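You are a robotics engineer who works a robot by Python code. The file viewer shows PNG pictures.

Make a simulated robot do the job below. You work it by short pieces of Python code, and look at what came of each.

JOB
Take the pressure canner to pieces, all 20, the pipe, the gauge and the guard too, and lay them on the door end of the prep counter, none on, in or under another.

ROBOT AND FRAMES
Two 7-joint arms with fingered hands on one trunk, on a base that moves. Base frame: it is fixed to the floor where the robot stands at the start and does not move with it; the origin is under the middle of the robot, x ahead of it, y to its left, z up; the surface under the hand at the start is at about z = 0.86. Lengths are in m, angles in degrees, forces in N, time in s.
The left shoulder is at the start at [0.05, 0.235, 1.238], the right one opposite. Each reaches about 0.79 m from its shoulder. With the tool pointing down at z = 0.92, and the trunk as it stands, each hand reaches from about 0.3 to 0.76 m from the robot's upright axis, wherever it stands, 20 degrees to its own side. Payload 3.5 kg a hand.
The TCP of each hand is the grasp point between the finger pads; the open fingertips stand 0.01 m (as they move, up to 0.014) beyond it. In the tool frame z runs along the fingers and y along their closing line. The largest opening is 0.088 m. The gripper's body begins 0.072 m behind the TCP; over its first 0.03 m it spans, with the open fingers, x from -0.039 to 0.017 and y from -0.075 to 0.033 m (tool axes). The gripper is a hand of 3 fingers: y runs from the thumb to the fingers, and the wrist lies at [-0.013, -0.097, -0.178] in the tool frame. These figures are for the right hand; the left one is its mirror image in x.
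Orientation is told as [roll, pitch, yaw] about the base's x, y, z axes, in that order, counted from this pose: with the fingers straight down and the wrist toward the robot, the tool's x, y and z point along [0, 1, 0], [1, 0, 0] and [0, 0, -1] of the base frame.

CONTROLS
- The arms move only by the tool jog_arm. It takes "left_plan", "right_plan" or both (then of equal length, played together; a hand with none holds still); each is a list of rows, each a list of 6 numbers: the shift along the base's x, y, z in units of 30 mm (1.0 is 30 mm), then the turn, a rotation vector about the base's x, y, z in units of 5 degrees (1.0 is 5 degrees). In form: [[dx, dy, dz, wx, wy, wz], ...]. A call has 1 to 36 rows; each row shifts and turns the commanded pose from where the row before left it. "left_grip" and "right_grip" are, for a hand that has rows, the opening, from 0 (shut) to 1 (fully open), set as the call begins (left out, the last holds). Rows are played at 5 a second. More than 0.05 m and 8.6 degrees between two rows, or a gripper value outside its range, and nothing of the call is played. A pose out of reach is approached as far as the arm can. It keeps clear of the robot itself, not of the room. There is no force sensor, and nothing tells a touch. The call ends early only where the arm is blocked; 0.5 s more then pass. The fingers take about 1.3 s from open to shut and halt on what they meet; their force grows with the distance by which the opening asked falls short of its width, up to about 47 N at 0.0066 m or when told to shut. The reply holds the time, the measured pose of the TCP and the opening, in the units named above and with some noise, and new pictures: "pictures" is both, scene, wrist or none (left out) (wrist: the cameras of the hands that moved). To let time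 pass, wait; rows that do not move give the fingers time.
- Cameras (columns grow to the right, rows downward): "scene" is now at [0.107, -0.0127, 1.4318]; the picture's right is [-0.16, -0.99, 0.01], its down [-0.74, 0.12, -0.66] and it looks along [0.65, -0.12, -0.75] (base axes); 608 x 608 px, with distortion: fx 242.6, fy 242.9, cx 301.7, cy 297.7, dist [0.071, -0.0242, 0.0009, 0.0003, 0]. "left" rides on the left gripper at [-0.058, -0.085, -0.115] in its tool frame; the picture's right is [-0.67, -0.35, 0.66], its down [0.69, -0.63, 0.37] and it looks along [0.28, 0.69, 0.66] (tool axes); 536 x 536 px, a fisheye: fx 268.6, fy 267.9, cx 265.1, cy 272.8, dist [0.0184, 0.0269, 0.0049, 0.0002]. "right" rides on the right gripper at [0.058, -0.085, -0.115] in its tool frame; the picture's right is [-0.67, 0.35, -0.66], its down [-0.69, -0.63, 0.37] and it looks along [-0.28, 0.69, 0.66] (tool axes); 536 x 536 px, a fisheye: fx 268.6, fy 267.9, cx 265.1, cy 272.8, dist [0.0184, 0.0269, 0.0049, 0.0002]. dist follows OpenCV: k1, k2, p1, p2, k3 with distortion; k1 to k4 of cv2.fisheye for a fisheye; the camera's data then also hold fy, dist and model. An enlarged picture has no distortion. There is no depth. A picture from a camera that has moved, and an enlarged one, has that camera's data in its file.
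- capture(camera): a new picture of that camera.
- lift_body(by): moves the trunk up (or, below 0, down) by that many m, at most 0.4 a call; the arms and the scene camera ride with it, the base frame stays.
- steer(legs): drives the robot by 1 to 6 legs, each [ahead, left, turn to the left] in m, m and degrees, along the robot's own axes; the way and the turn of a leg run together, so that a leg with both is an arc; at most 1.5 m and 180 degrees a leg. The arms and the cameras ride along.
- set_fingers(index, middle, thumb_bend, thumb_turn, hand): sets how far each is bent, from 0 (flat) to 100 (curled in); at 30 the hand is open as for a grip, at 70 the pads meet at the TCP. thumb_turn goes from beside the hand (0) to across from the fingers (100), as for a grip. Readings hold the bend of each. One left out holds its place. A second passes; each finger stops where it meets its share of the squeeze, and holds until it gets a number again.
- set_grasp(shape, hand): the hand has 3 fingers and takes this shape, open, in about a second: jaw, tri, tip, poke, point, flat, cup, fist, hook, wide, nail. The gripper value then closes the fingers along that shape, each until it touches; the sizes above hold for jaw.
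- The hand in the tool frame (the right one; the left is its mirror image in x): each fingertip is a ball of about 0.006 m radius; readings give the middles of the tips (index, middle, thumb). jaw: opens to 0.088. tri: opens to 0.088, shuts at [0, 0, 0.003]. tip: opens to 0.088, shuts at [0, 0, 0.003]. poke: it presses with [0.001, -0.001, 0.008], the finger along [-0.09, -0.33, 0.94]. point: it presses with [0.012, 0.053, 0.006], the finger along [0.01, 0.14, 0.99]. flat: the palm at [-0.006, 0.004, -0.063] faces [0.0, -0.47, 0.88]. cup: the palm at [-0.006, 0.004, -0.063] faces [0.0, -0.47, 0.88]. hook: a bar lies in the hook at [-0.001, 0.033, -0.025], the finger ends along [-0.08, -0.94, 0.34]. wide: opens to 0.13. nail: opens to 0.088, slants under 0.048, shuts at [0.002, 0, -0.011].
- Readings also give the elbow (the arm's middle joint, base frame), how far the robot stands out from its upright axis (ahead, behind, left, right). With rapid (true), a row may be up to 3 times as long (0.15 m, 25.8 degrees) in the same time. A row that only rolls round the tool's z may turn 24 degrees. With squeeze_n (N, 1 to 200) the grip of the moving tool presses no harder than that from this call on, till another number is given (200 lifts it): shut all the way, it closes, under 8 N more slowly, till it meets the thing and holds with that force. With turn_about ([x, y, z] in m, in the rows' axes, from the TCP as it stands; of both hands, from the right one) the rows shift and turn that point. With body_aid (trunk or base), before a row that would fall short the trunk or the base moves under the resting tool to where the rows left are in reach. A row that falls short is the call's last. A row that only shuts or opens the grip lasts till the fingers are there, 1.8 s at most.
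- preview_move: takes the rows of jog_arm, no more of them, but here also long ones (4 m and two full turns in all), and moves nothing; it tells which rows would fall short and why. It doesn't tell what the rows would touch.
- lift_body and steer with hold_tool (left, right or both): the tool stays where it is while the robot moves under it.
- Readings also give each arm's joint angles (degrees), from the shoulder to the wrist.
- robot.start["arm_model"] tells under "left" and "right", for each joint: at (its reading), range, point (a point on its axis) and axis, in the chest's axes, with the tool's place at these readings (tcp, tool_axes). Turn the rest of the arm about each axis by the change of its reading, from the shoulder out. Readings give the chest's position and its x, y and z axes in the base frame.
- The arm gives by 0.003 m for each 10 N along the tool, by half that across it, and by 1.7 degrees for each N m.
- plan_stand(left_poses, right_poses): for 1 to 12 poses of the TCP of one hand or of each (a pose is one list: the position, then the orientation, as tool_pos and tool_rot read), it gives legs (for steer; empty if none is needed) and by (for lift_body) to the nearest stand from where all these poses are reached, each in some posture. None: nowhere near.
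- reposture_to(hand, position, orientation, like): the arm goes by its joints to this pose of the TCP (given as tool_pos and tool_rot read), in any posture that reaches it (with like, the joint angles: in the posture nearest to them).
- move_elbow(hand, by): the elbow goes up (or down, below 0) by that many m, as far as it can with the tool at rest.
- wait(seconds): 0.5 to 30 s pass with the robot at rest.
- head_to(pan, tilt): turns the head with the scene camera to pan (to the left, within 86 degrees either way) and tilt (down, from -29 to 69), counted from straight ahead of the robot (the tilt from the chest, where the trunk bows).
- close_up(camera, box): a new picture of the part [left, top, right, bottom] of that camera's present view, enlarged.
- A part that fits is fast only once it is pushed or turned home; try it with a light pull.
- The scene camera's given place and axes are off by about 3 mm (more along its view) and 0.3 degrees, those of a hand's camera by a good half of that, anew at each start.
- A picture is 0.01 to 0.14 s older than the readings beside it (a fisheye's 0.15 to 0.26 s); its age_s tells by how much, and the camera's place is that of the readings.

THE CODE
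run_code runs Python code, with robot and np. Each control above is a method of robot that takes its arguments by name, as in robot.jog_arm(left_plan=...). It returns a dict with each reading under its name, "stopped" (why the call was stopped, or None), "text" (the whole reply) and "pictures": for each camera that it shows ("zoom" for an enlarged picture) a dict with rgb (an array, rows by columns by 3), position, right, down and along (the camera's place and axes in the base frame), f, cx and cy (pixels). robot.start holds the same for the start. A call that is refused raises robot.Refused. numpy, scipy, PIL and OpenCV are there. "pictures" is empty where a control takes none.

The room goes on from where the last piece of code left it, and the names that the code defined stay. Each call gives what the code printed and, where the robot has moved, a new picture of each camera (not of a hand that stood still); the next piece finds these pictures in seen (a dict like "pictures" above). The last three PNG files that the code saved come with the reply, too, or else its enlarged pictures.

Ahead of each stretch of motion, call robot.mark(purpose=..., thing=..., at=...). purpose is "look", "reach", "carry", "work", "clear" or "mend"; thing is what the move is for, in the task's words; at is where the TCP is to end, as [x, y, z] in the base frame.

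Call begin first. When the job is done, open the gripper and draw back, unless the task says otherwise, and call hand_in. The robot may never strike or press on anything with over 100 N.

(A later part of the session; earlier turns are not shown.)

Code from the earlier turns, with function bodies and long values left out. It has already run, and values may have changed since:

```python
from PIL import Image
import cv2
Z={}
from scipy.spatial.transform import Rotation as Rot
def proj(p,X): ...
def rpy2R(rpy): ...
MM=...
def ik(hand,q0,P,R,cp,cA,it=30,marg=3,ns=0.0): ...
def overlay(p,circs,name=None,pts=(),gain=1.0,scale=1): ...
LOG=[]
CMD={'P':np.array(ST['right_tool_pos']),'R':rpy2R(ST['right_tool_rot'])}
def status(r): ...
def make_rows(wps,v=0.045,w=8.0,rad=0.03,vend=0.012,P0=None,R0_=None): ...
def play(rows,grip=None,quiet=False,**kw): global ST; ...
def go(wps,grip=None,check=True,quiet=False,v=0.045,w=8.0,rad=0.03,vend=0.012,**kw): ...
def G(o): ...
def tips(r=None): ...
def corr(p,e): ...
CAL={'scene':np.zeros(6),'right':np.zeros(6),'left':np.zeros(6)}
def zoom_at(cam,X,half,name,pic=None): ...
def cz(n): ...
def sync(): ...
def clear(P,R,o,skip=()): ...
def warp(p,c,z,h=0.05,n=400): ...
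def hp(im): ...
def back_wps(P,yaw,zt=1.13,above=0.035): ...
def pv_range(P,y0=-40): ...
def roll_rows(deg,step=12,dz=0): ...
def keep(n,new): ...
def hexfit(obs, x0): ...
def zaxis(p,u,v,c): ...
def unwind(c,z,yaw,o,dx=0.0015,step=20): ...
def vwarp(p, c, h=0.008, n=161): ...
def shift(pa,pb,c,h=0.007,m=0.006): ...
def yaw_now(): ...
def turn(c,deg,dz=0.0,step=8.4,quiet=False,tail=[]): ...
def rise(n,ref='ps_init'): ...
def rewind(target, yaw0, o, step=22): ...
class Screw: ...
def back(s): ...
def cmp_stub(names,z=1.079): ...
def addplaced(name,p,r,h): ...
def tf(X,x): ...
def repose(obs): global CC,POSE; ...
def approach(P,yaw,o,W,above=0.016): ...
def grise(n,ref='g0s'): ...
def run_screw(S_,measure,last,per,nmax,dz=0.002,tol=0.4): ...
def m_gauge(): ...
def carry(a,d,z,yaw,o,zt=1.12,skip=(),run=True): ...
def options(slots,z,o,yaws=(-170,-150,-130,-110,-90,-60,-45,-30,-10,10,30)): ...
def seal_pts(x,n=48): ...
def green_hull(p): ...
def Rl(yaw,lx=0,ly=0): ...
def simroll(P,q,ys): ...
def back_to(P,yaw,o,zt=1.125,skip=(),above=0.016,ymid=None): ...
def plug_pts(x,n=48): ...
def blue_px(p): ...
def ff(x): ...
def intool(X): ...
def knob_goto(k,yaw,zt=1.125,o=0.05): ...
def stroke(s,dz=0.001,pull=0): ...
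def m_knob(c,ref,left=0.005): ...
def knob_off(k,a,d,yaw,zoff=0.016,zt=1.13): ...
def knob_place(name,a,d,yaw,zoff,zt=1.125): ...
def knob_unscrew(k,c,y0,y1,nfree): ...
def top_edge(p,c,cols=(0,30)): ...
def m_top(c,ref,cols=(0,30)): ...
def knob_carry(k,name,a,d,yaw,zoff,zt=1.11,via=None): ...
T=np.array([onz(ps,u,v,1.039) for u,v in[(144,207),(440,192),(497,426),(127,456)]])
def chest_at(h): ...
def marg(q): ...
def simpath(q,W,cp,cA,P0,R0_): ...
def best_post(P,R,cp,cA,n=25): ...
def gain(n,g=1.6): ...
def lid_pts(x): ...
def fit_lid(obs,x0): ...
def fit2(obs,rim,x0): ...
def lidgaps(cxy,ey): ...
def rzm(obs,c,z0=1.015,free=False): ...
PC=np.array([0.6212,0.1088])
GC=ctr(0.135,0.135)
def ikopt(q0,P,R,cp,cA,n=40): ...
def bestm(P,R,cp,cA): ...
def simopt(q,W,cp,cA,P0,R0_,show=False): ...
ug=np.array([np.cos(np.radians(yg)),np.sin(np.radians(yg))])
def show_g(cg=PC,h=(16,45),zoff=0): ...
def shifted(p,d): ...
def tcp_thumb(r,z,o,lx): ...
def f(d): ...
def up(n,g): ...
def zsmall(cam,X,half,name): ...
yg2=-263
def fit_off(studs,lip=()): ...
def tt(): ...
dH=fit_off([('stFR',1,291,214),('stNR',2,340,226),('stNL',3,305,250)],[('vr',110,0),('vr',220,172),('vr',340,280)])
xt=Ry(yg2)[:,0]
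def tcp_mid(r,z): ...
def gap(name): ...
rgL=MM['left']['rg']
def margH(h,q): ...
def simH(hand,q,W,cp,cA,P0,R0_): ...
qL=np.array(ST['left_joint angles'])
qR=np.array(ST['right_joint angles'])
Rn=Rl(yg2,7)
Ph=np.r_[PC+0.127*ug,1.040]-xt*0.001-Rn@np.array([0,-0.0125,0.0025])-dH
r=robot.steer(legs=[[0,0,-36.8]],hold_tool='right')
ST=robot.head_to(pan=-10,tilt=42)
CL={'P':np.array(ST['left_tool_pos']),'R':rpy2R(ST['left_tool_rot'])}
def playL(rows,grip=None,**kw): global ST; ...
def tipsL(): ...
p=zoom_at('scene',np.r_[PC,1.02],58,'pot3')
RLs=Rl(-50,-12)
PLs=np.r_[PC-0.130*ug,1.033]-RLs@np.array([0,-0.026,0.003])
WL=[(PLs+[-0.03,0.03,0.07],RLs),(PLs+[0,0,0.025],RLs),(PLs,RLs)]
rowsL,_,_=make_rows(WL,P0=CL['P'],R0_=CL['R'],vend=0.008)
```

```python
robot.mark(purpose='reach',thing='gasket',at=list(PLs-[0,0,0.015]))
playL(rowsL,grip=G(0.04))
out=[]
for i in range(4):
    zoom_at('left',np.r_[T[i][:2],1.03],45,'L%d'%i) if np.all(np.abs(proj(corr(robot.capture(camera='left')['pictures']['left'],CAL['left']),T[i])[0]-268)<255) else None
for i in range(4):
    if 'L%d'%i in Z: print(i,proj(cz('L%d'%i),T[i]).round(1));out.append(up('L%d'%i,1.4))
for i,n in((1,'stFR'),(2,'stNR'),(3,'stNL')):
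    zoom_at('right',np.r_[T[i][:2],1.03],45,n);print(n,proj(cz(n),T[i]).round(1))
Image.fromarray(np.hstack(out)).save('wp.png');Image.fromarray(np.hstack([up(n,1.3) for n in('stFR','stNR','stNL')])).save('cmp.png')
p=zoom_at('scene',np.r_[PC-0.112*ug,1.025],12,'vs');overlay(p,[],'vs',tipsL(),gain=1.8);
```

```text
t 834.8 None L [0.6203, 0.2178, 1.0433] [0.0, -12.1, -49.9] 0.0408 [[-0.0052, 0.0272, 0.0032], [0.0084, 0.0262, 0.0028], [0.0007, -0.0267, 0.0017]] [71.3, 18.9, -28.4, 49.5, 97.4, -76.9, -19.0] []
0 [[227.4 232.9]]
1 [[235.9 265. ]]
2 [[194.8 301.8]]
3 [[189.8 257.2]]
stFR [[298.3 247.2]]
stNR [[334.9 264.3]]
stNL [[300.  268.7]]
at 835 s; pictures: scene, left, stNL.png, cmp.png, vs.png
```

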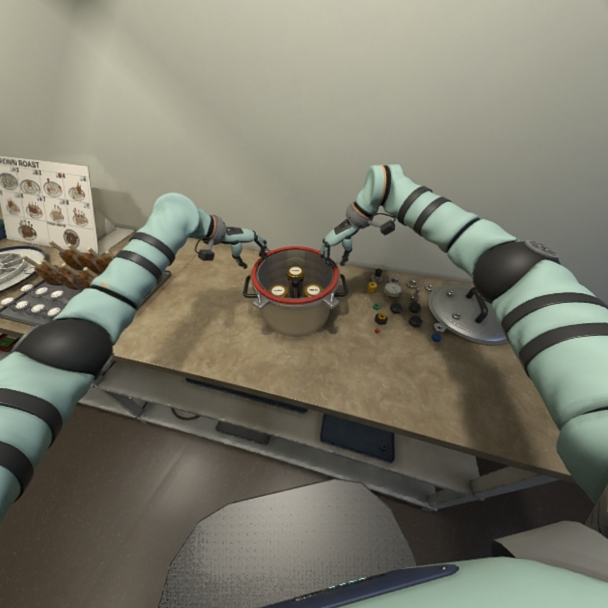

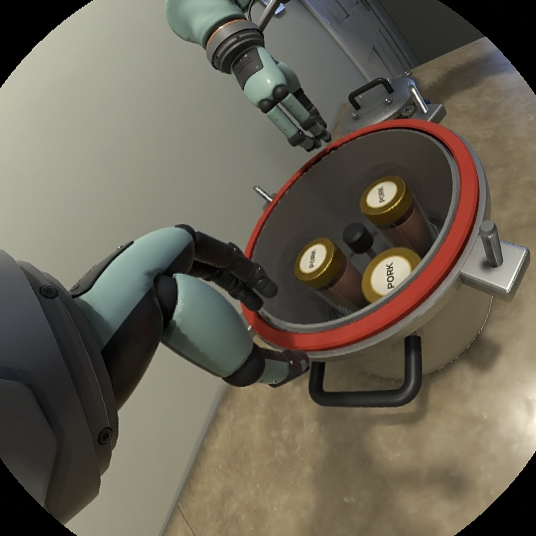

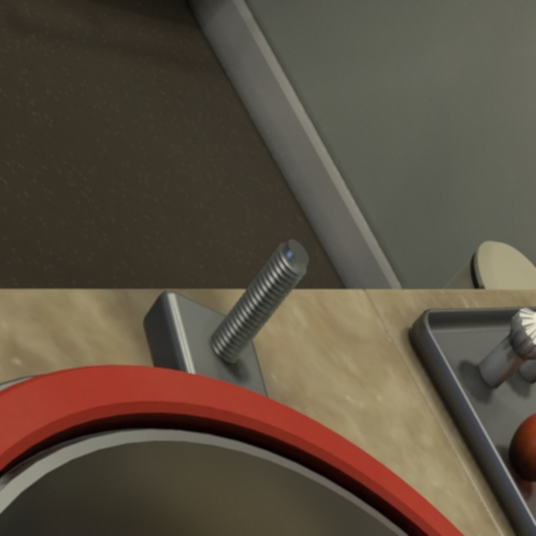

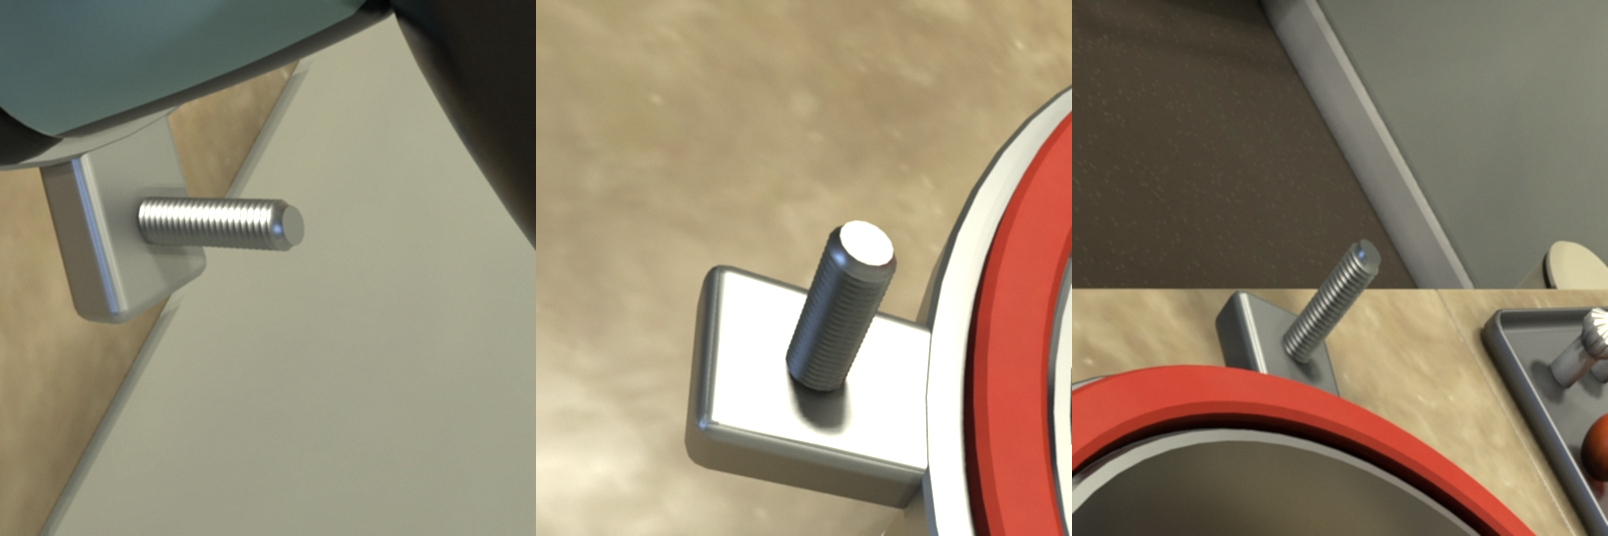

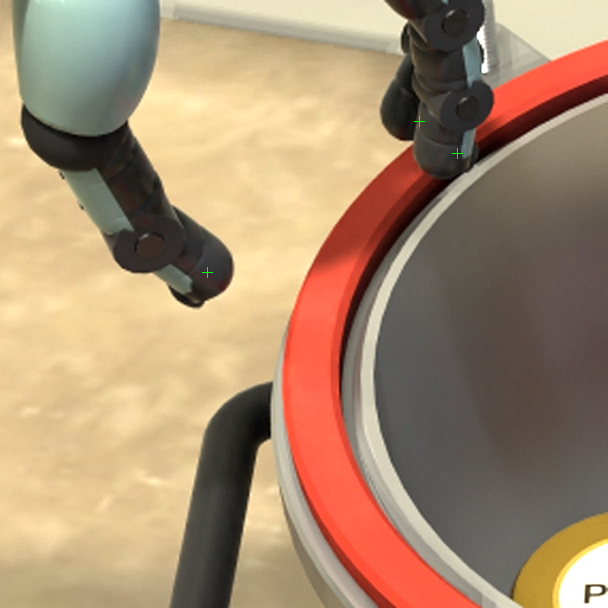

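View wp.png

```text
The path wp.png is not an absolute path, it should start with `/`. Maybe you meant /wp.png?
```

```python
Image.fromarray(np.hstack([up('L%d'%i,1.4) for i in(1,2,3)])).save('wp.png')
dH=fit_off([('stFR',1,292,224),('stNR',2,330,243),('stNL',3,295,254)],[('stNL',180,442)]);tt()
```

```text
hand offset mm [ 3.  -1.8  0.1] [ 0.  -0.2 -0.1 -0.4  0.1  0.3  0.3  0.  -0.1  0. ]
true tips r,z [0.0999 0.1013 0.1264] [1.0361 1.0361 1.04  ]
at 835 s; pictures: wp.png
```

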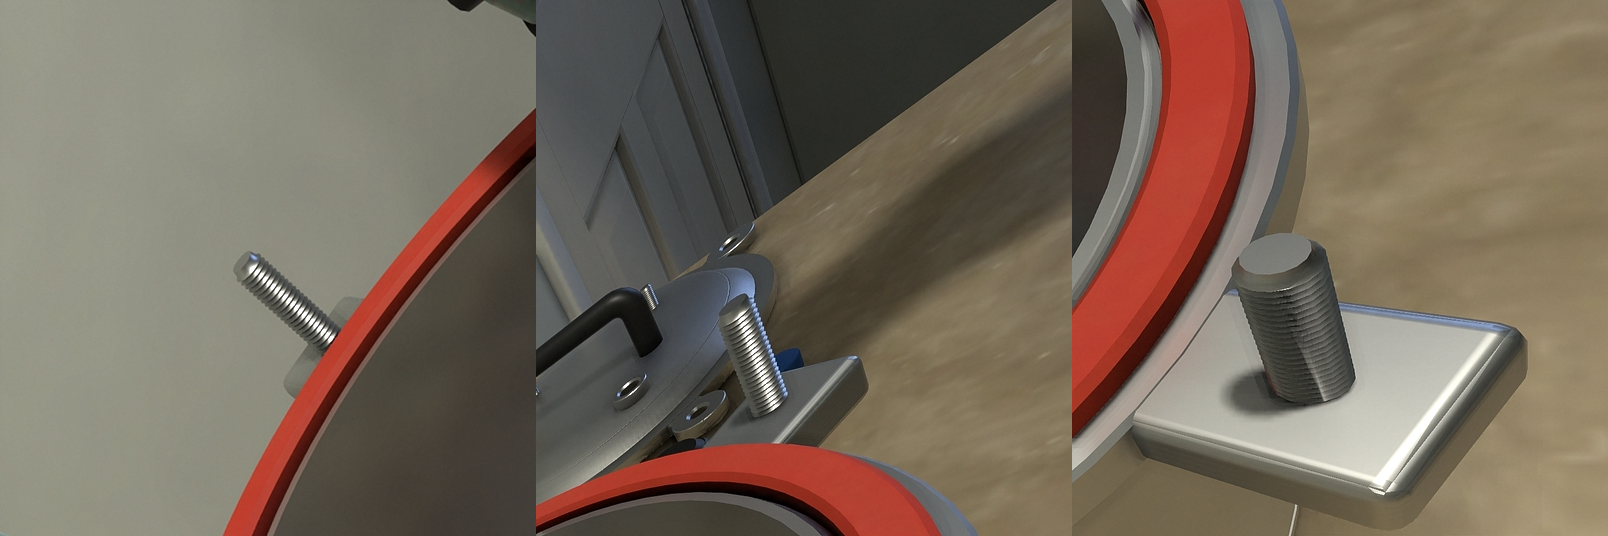

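```python
dL=fit_off([('L1',1,243,264),('L2',2,197,305),('L3',3,203,254)],[('L3',55,90),('L2',165,502),('L1',400,312)])
def ttL():
    t=tipsL()+dL;print('L true tips r,z',np.linalg.norm(t[:,:2]-PC,axis=1).round(4),t[:,2].round(4),'az',np.degrees(np.arctan2(*(t[2,:2]-PC)[::-1])).round(1))
ttL()
thL=np.array([0.0005,-0.0337,0.002]);Rm=rpy2R(ST['left_tool_rot'])
def tcpL(r,z): return np.r_[PC-r*ug,z]-Rm@thL-dL
Pm=np.array(ST['left_tool_pos'])
A=[Pm,Pm+(tcpL(0.129,1.027)-Pm)*0.45,tcpL(0.129,1.027),tcpL(0.128,1.021),tcpL(0.1265,1.0183),tcpL(0.1245,1.0178),tcpL(0.1225,1.0178),tcpL(0.1212,1.0178)]
robot.mark(purpose='work',thing='gasket',at=list(A[-1]))
playL([list((A[i+1]-A[i])/0.03)+[0,0,0] for i in range(len(A)-1)],grip=G(0.055));ttL()
ST=robot.set_fingers(index=57,middle=57,hand='right');status(ST)
p=zoom_at('scene',np.r_[PC-0.112*ug,1.02],12,'ga');q=zoom_at('scene',np.r_[PC+0.112*ug,1.02],12,'gb');print(gap('gb'))
zoom_at('left',tipsL()[2],45,'vl');gain('vl',1.6)
Image.fromarray(np.hstack([up('ga',1.8),up('gb',1.8)])).save('cmp.png')
```

```text
hand offset mm [0.3 0.6 0.5] [ 0.5  0.2  0.6 -0.2 -0.3  0.6  0.7 -0.1  0.1 -0.1 -0.7  1.1]
L true tips r,z [0.0864 0.0977 0.1308] [1.0464 1.0466 1.0365] az 97.3
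t 836.6 None L [0.6276, 0.2039, 1.0266] [0.0, -12.0, -49.9] 0.0557 [[-0.0047, 0.0329, 0.0028], [0.0089, 0.0332, 0.0038], [0.0, -0.0355, 0.0034]] [71.8, 16.0, -28.7, 45.3, 95.8, -74.1, -22.0] []
L true tips r,z [0.0719 0.0837 0.1227] [1.0312 1.0303 1.0164] az 97.1
t 837.4 stop None P [0.635, -0.0006, 1.0411] [0.0, 7.4, 97.0] open 0.0201 q [76.4, 43.7, -53.7, 54.0, -107.6, 96.6, 91.2] elb [0.41, -0.2291, 1.2094]
   tips [[0.005, 0.0212, 0.0026], [-0.0093, 0.0206, 0.0026], [-0.0002, -0.0146, 0.0033]] bend [56.0, 56.0, 65.0, 100.0]
[(0.1056, 0.1164), (0.1055, 0.1164)]
at 837 s; pictures: scene, right, left, gb.png, vl.png, cmp.png
```

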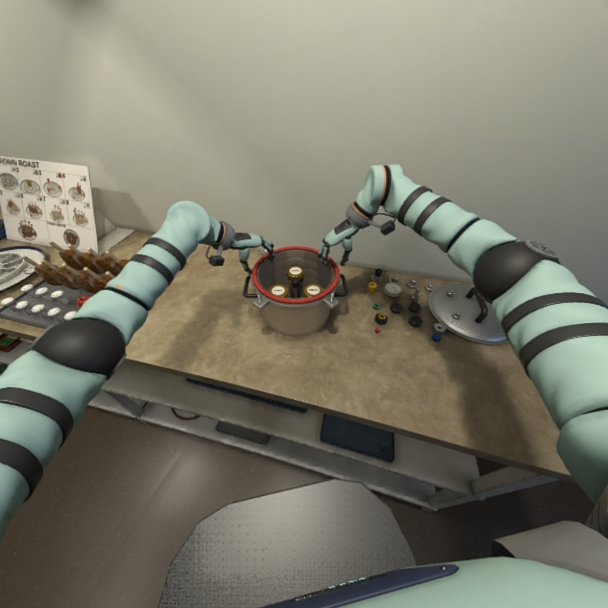

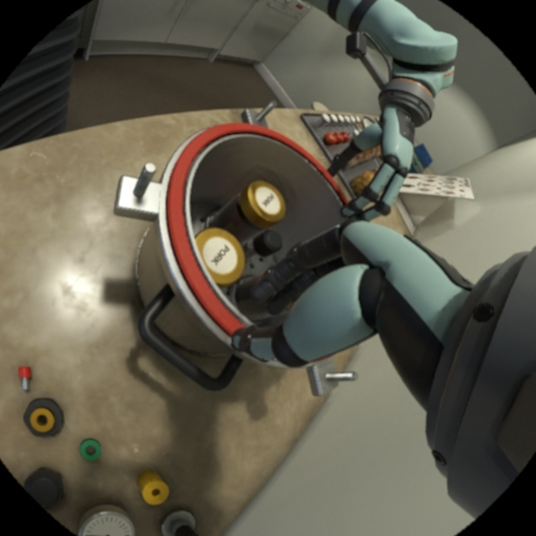

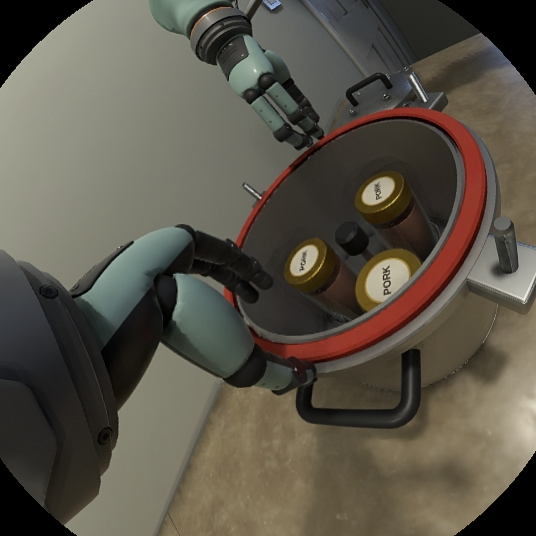

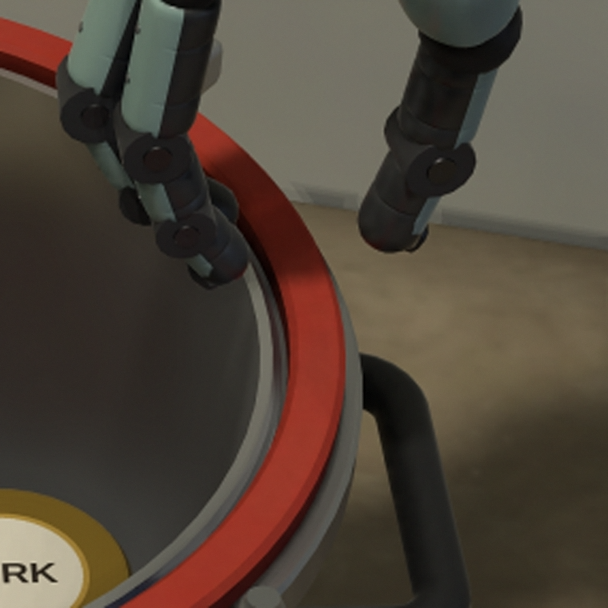

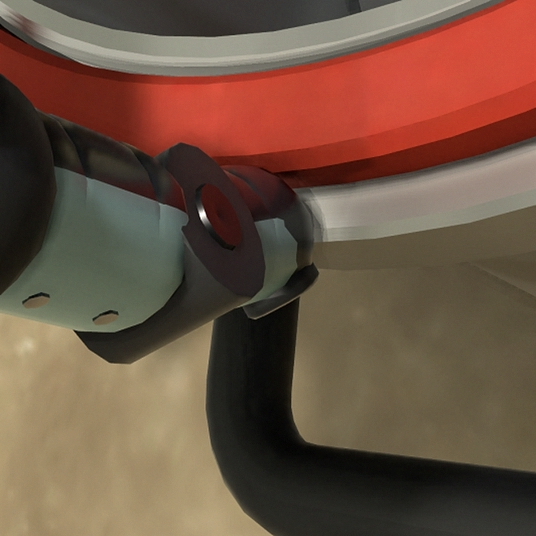

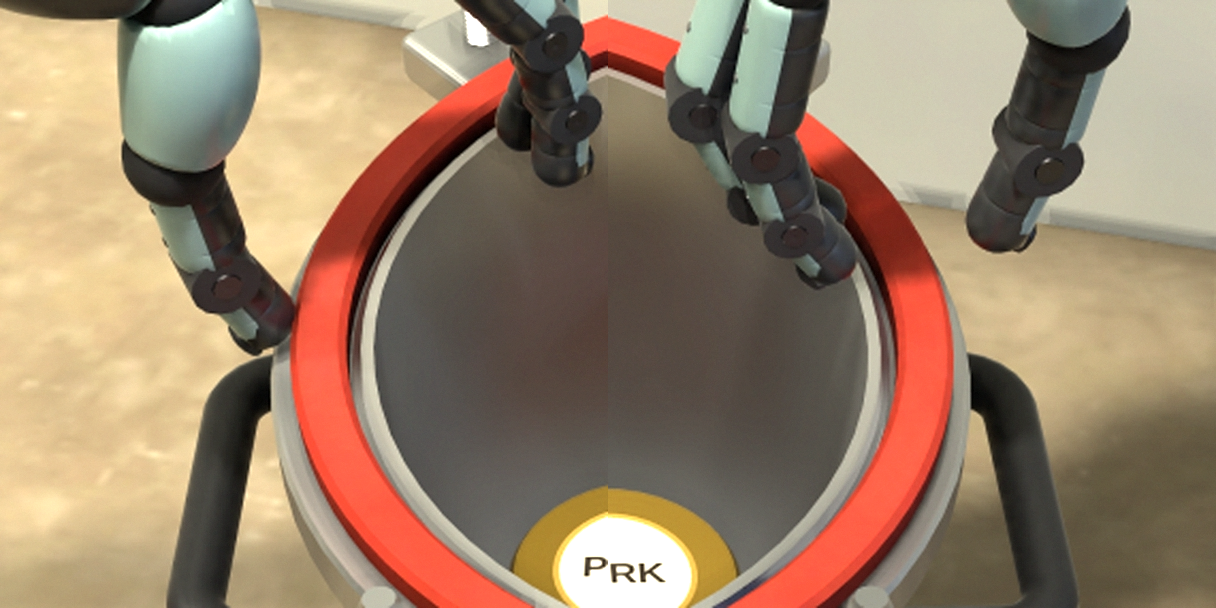

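```python
def play2(rl,rr,**kw):
    global ST
    r=robot.jog_arm(left_plan=[[float(x) for x in a] for a in rl],right_plan=[[float(x) for x in a] for a in rr],**kw);ST=r;LOG.append(r)
    for C,rows in((CL,rl),(CMD,rr)):
        for row in rows:
            C['P']=C['P']+np.array(row[:3])*0.03;C['R']=Rot.from_rotvec(np.radians(np.array(row[3:])*5)).as_matrix()@C['R']
    print(r['stopped'],[l for l in r['text'].split('\n') if 'reach' in l]);status(r);return r
thR=np.array([-0.0002,-0.0143,0.003]);RmR=rpy2R(ST['right_tool_rot'])
def tcpR(r,z): return np.r_[PC+r*ug,z]-RmR@thR-dH
Pm=np.array(ST['right_tool_pos'])
A=[Pm,Pm+(tcpR(0.129,1.03)-Pm)*0.5,tcpR(0.129,1.03),tcpR(0.129,1.023),tcpR(0.1285,1.019),tcpR(0.127,1.0174),tcpR(0.1248,1.0173),tcpR(0.123,1.0173),tcpR(0.1215,1.0173)]
rr=[list((A[i+1]-A[i])/0.03)+[0,0,0] for i in range(len(A)-1)]
rl=[list(np.r_[ug*d,z]/0.03)+[0,0,0] for d,z in((0,0.0008),(0.001,0),(0.0012,0),(0,0),(0,0),(0,0),(0,0),(0,0))]
robot.mark(purpose='work',thing='gasket',at=list(A[-1]))
play2(rl,rr);tt();ttL()
def both():
    zoom_at('scene',np.r_[PC-0.112*ug,1.02],12,'ga');zoom_at('scene',np.r_[PC+0.112*ug,1.02],12,'gb');print(gap('gb'))
    zoom_at('right',np.array(ST['right_tool_pos'])-[0,0,0.003],45,'vr');gain('vr',1.8)
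    Image.fromarray(np.hstack([up('ga',1.8),up('gb',1.8)])).save('cmp.png')
both()
```

```text
None []
t 839.4 stop None P [0.6299, 0.0035, 1.0176] [0.0, 7.5, 97.0] open 0.0223 q [74.0, 43.0, -53.6, 55.3, -107.8, 93.9, 92.5] elb [0.4096, -0.2304, 1.1957]
   tips [[0.005, 0.0212, 0.0026], [-0.0093, 0.0206, 0.0026], [0.0001, -0.0166, 0.0031]] bend [56.0, 56.0, 63.0, 100.0]
true tips r,z [0.0873 0.088  0.1246] [1.0123 1.0124 1.0168]
L true tips r,z [0.0689 0.0809 0.1199] [1.0315 1.0306 1.0179] az 96.3
[(0.1059, 0.1167), (0.1058, 0.1166)]
at 839 s; pictures: scene, right, gb.png, vr.png, cmp.png
```

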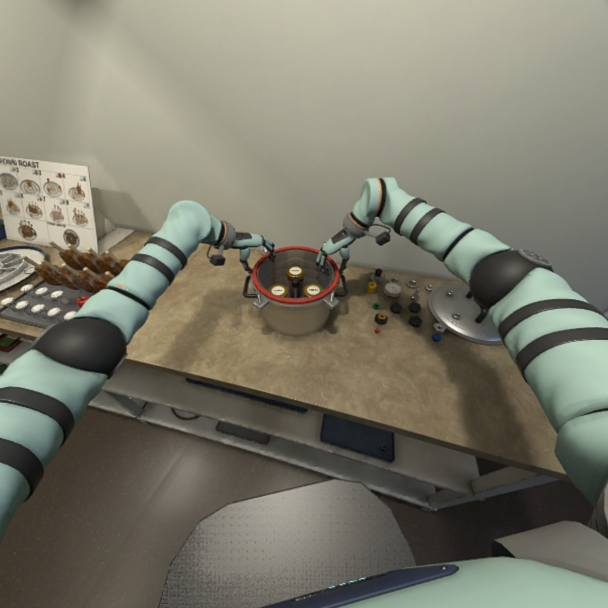

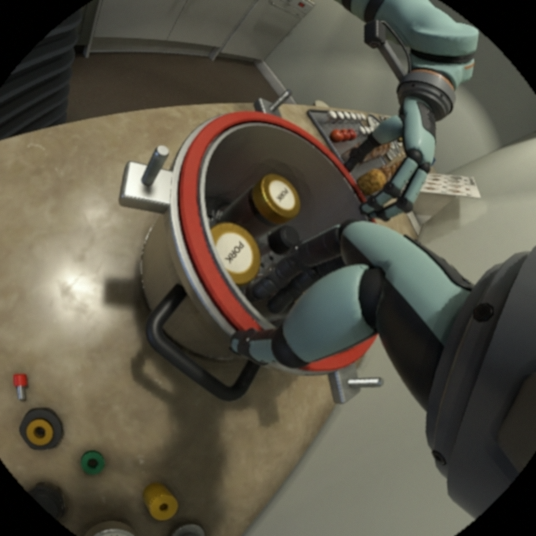

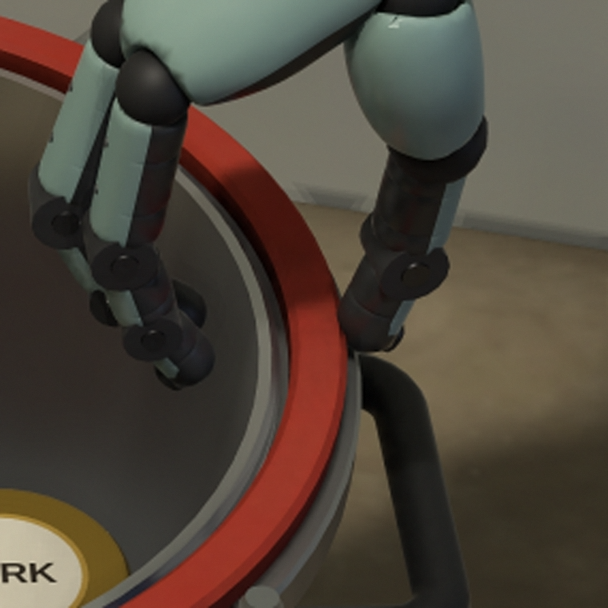

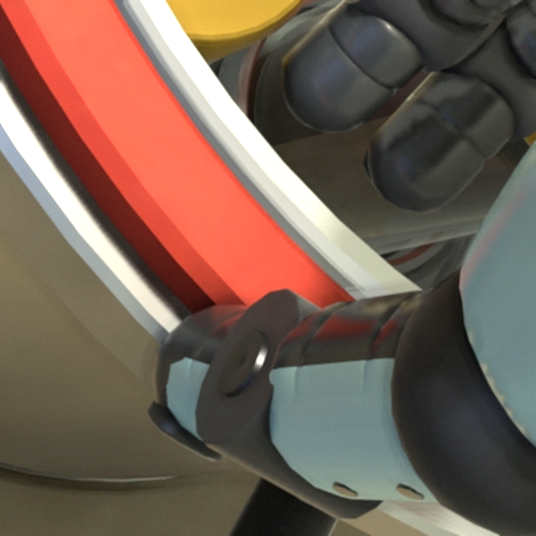

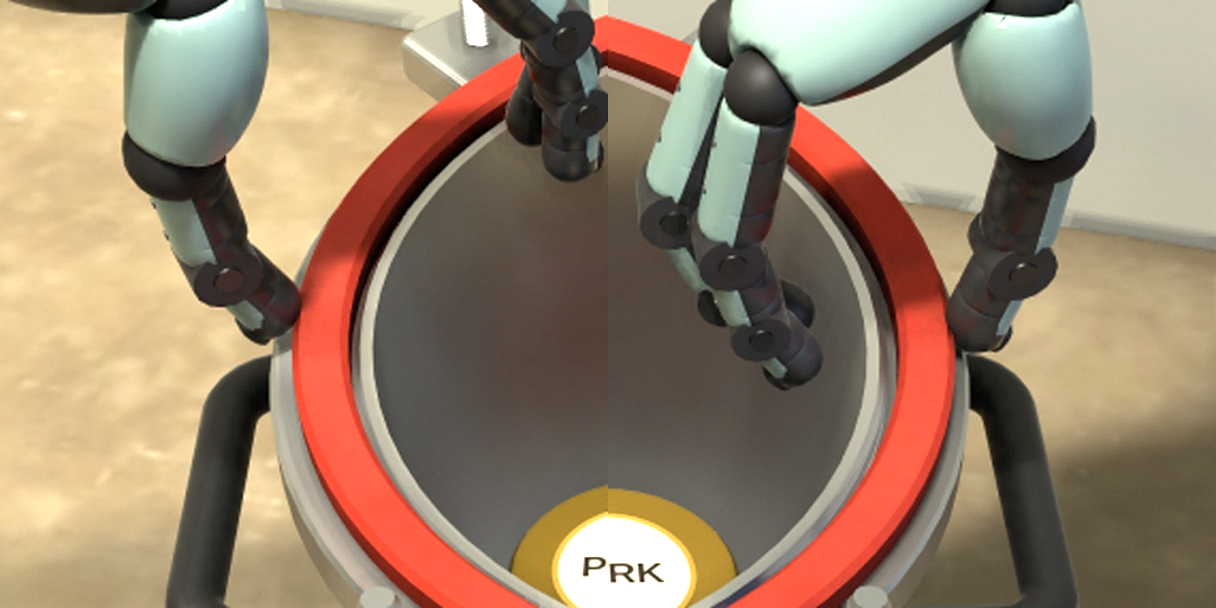

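```python
rl=[list(np.r_[ug*d,z]/0.03)+[0,0,0] for d,z in((0.0006,-0.0003),(0.0006,0),(0,0),(0,0),(0,0),(0,0),(0,0))]
rr=[list(np.r_[-ug*d,z]/0.03)+[0,0,0] for d,z in((0.0005,0),(0.0005,0.0003),(0,0.0012),(0,0.002),(0.0002,0.0025),(0.0002,0.002),(0,0.0012))]
play2(rl,rr);tt();ttL();both()
```

```text
None []
t 841.2 stop None P [0.6314, 0.0052, 1.0259] [0.0, 7.5, 97.0] open 0.0236 q [75.0, 43.0, -53.7, 55.0, -107.7, 94.7, 92.6] elb [0.4063, -0.2244, 1.2023]
   tips [[0.005, 0.0212, 0.0026], [-0.0093, 0.0206, 0.0026], [0.0002, -0.0177, 0.0033]] bend [56.0, 56.0, 62.0, 100.0]
true tips r,z [0.0857 0.0867 0.1242] [1.0206 1.0207 1.025 ]
L true tips r,z [0.0686 0.0806 0.1187] [1.0317 1.0308 1.0179] az 96.9
[(0.1034, 0.1145), (0.1025, 0.1134)]
at 841 s; pictures: scene, right, left, gb.png, vr.png, cmp.png
```

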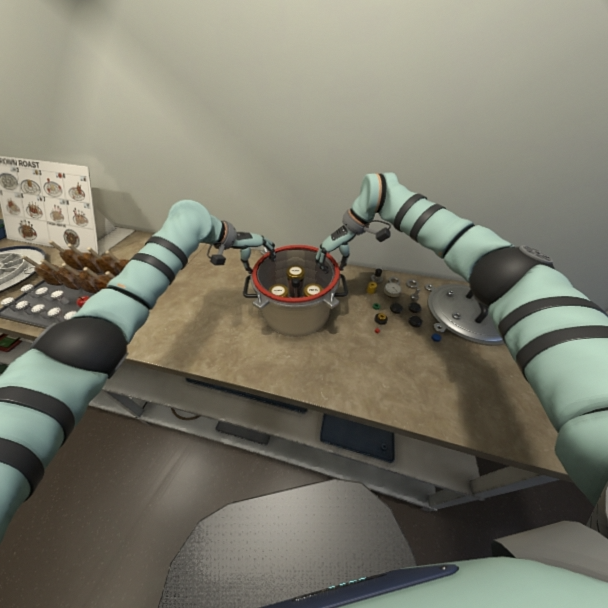

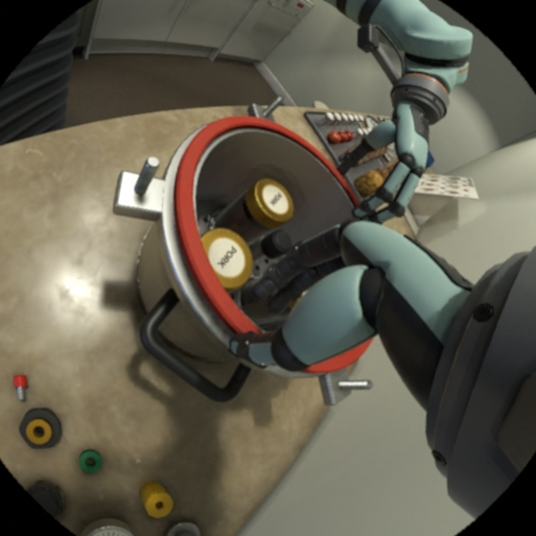

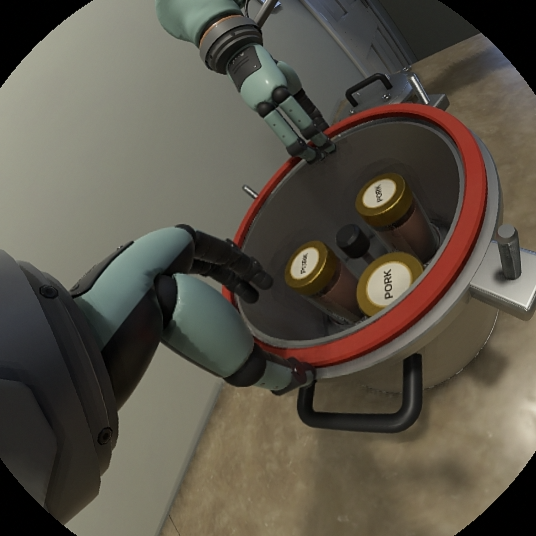

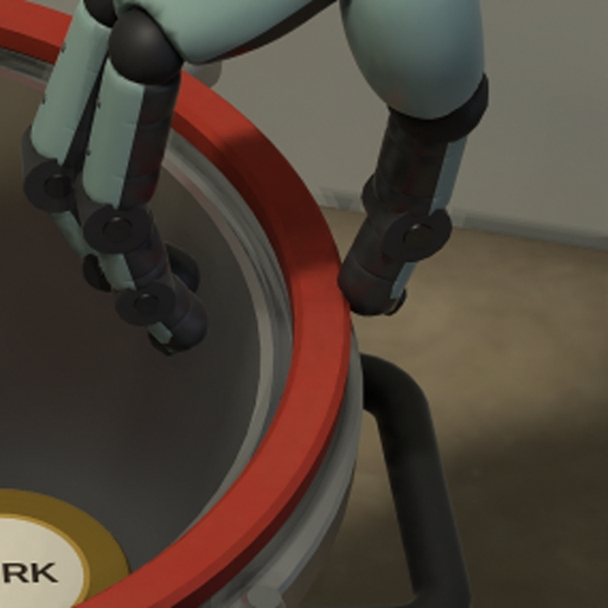

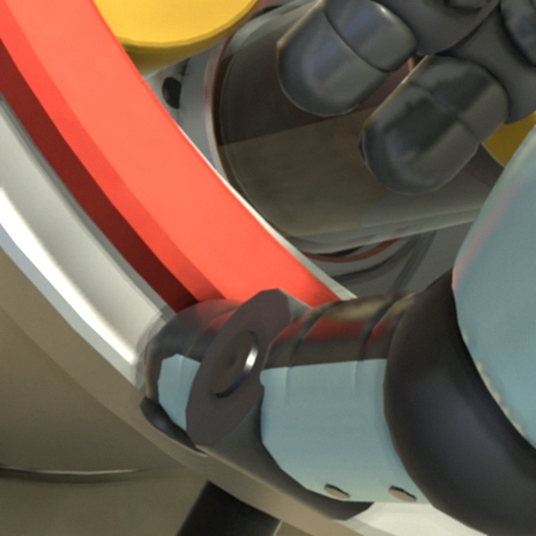

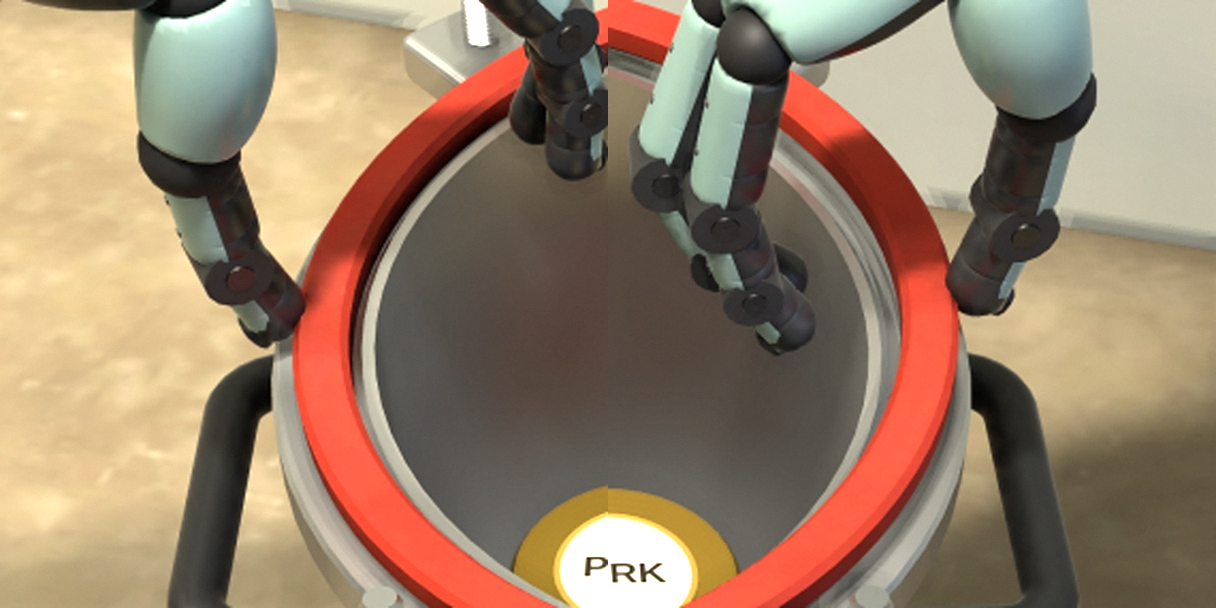

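```python
Pm=np.array(ST['right_tool_pos']);Rm=rpy2R(ST['right_tool_rot']);th=tips()[2]
dR=Rl(yg2,9.5)@Rl(yg2,7.5).T;e=(th+dR@(Pm-th))-Pm;rv=np.degrees(Rot.from_matrix(dR).as_rotvec())/5
S_=[(0,0.0015,0.4),(0.0005,0.002,0.4),(0.0018,0.001,0.2),(0.0022,0,0),(0.0017,0,0),(0.0008,0,0)]
rr=[list((np.r_[-ug*d,z]+e*f)/0.03)+list(rv*f) for d,z,f in S_]
rl=[list(np.r_[-ug*d,0]/0.03)+[0,0,0] for d,z,f in S_]
play2(rl,rr);tt();ttL();both()
zoom_at('scene',np.r_[PC,1.02],58,'vs');gain('vs',1.6)
```

```text
None []
t 842.8 stop None P [0.6292, 0.0133, 1.0294] [0.1, 9.2, 97.0] open 0.0199 q [76.7, 41.9, -55.2, 54.6, -108.8, 95.5, 93.9] elb [0.4091, -0.2183, 1.205]
   tips [[0.005, 0.0212, 0.0026], [-0.0093, 0.0206, 0.0026], [-0.0001, -0.0128, 0.0026]] bend [56.0, 56.0, 63.0, 100.0]
true tips r,z [0.0777 0.0785 0.111 ] [1.0235 1.0236 1.029 ]
L true tips r,z [0.0743 0.086  0.1218] [1.0324 1.0314 1.0184] az 97.0
[(0.1066, 0.1174), (0.1065, 0.1173)]
at 843 s; pictures: scene, right, left, vr.png, cmp.png, vs.png
```

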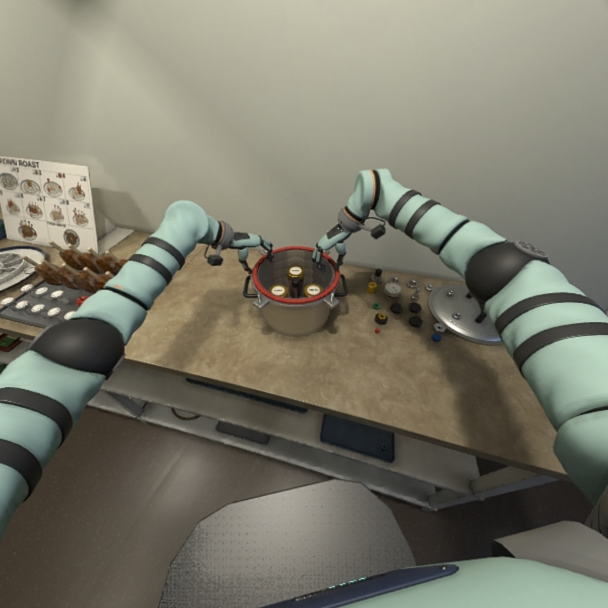

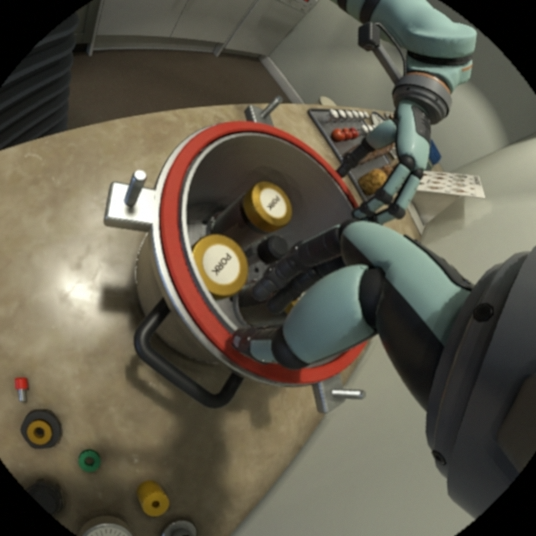

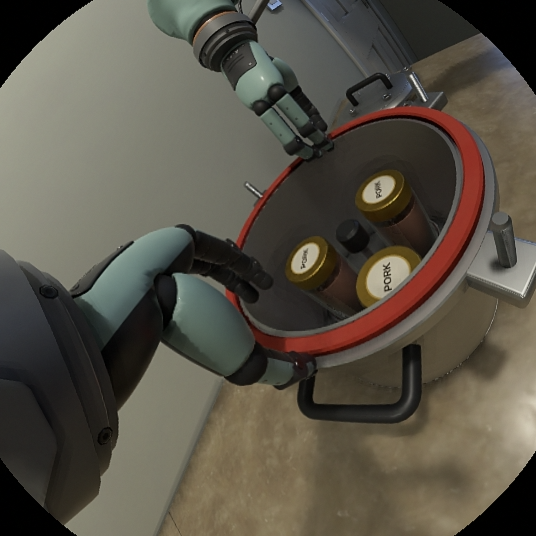

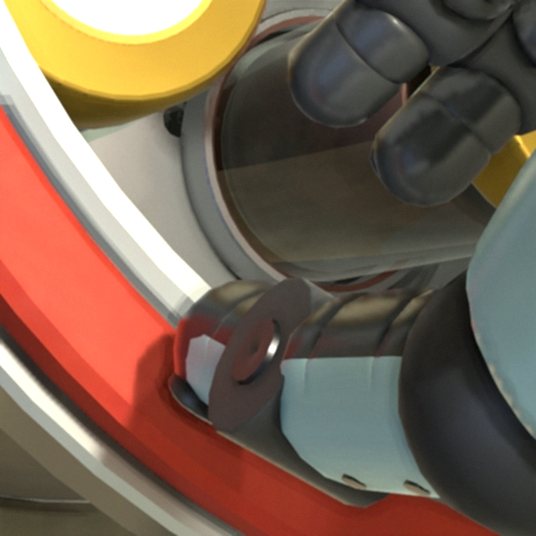

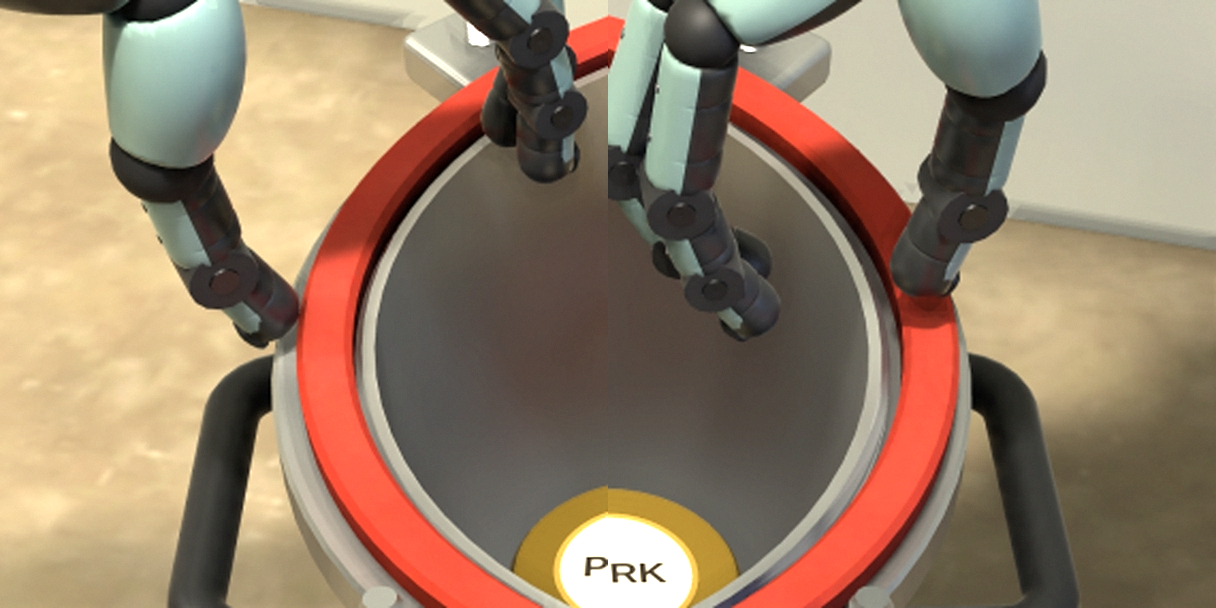

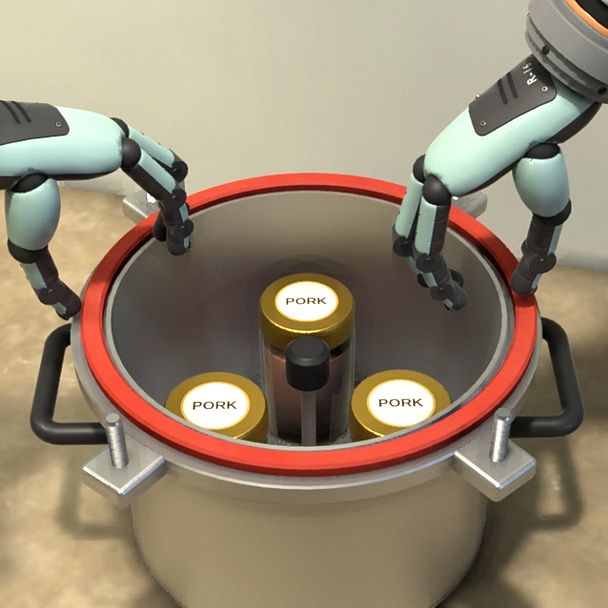

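```python
robot.mark(purpose='mend',thing='gasket',at=list(np.array(ST['right_tool_pos'])))
Pm=np.array(ST['right_tool_pos']);Rm=rpy2R(ST['right_tool_rot']);RmR=Rl(yg2,5.5);rv=np.degrees(Rot.from_matrix(RmR@Rm.T).as_rotvec())/5
thR=np.array([-0.0002,-0.0135,0.003])
A=[Pm,Pm+(tcpR(0.130,1.026)-Pm)*0.4,tcpR(0.128,1.027),tcpR(0.1305,1.021),tcpR(0.130,1.0165),tcpR(0.128,1.0153),tcpR(0.1255,1.0152),tcpR(0.1232,1.0152),tcpR(0.1212,1.0152)]
rr=[list((A[i+1]-A[i])/0.03)+list(rv*(0.5 if i<2 else 0)) for i in range(len(A)-1)]
rl=[list(np.r_[ug*d,z]/0.03)+[0,0,0] for d,z in((0.001,-0.0006),(0.002,-0.0002),(0.002,0),(0.002,0),(0.0015,0),(0.001,0),(0,0),(0,0))]
play2(rl,rr);tt();ttL();both()
```

```text
None []
t 844.9 stop None P [0.6307, 0.003, 1.0204] [-0.3, 5.7, 96.9] open 0.0232 q [73.4, 43.3, -52.8, 55.2, -106.3, 93.0, 91.9] elb [0.4105, -0.2293, 1.1969]
   tips [[0.005, 0.0212, 0.0026], [-0.0093, 0.0206, 0.0026], [0.0004, -0.016, 0.0024]] bend [56.0, 56.0, 62.0, 100.0]
true tips r,z [0.0877 0.0886 0.1245] [1.0158 1.0159 1.0197]
L true tips r,z [0.0675 0.0794 0.1204] [1.031  1.0301 1.0168] az 97.8
[(0.1069, 0.1177), (0.1068, 0.1176)]
at 845 s; pictures: scene, right, left, gb.png, vr.png, cmp.png
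```

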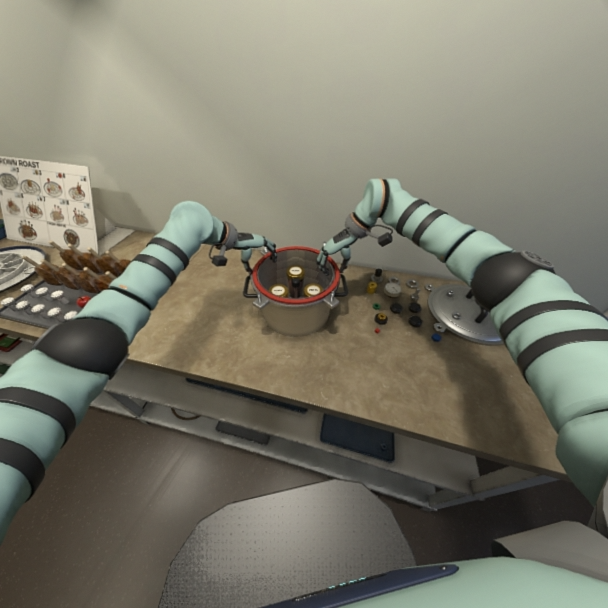

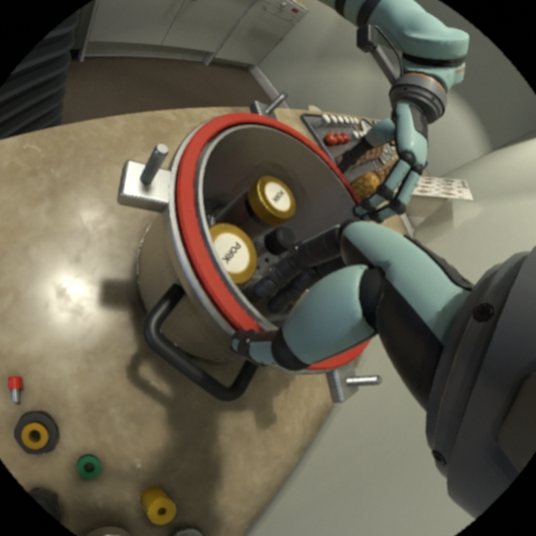

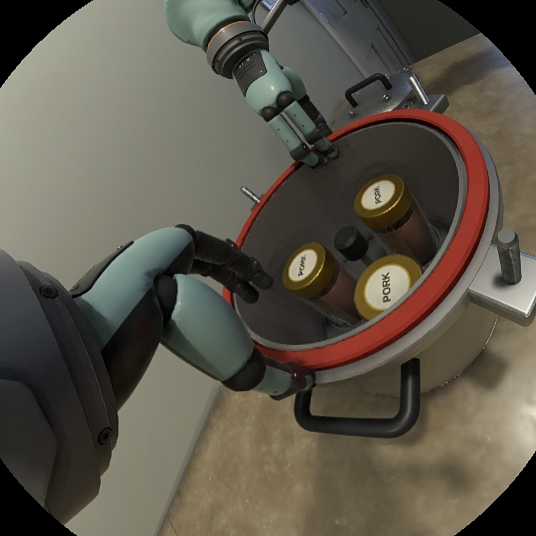

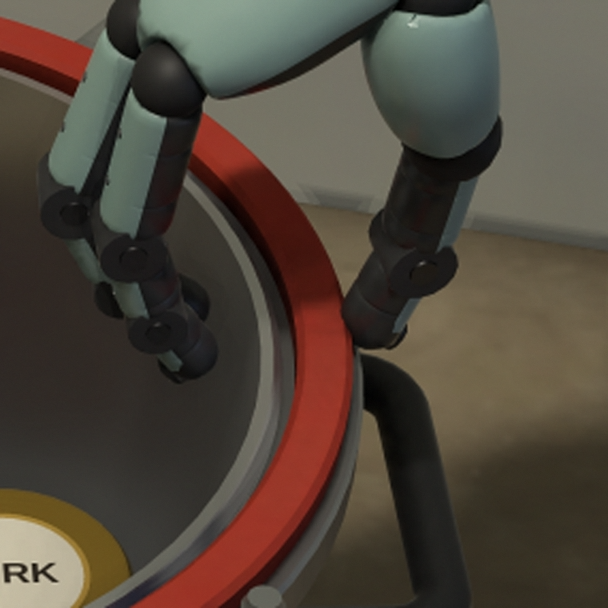

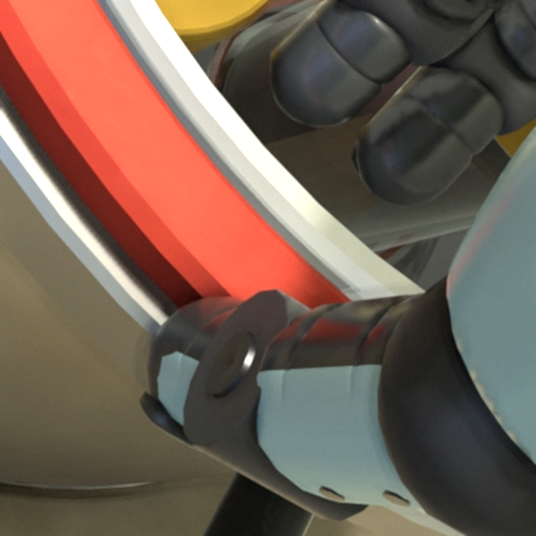

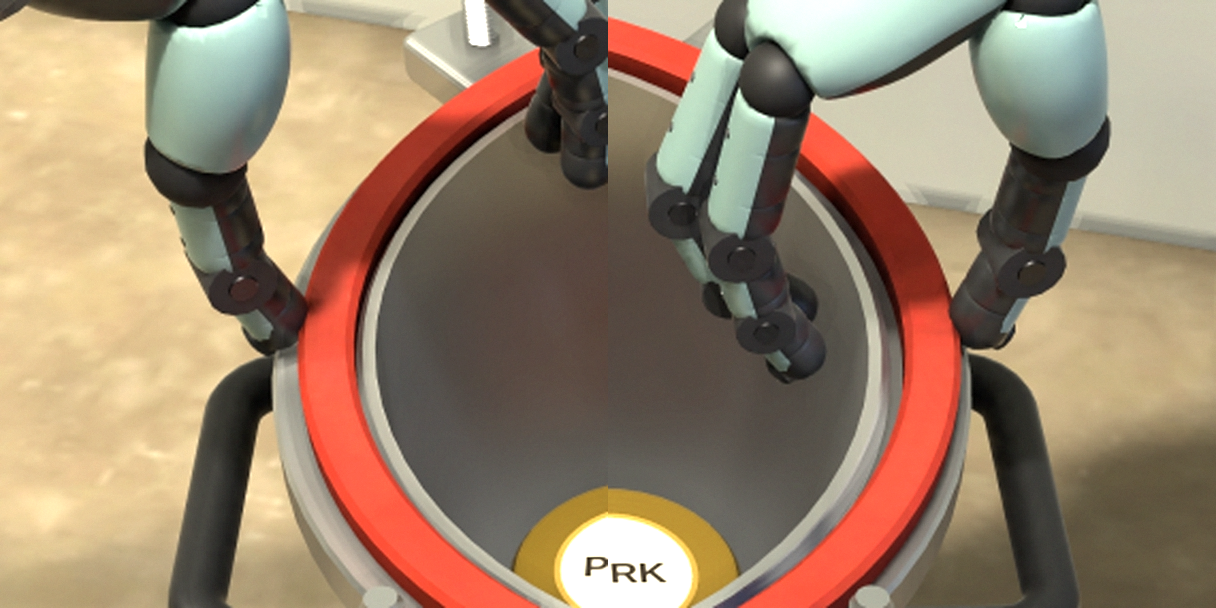

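```python
keep('gb','gb0');print(CMD['P'])
play([list(np.r_[-ug*d,z]/0.03)+[0,0,0] for d,z in((0,-0.0013),(0,-0.0013),(0.0006,-0.0008))]);tt();both()
Image.fromarray(np.hstack([cv2.resize(up(n,2.2)[220:420,240:440],(700,700),interpolation=cv2.INTER_CUBIC) for n in('gb0','gb')])).save('cmp.png')
```

```text
[0.6313 0.0046 1.0181]
t 845.8 stop None P [0.631, 0.0037, 1.0162] [-0.3, 5.7, 97.0] open 0.0237 q [73.0, 43.2, -52.8, 55.3, -106.4, 92.7, 92.0] elb [0.4074, -0.2317, 1.1915]
   tips [[0.005, 0.0212, 0.0026], [-0.0093, 0.0206, 0.0026], [-0.0003, -0.0162, 0.0031]] bend [56.0, 56.0, 61.0, 100.0]
true tips r,z [0.087  0.0879 0.1241] [1.0116 1.0117 1.0148]
[(0.1069, 0.1177), (0.1069, 0.1177)]
at 846 s; pictures: scene, gb.png, vr.png, cmp.png
```

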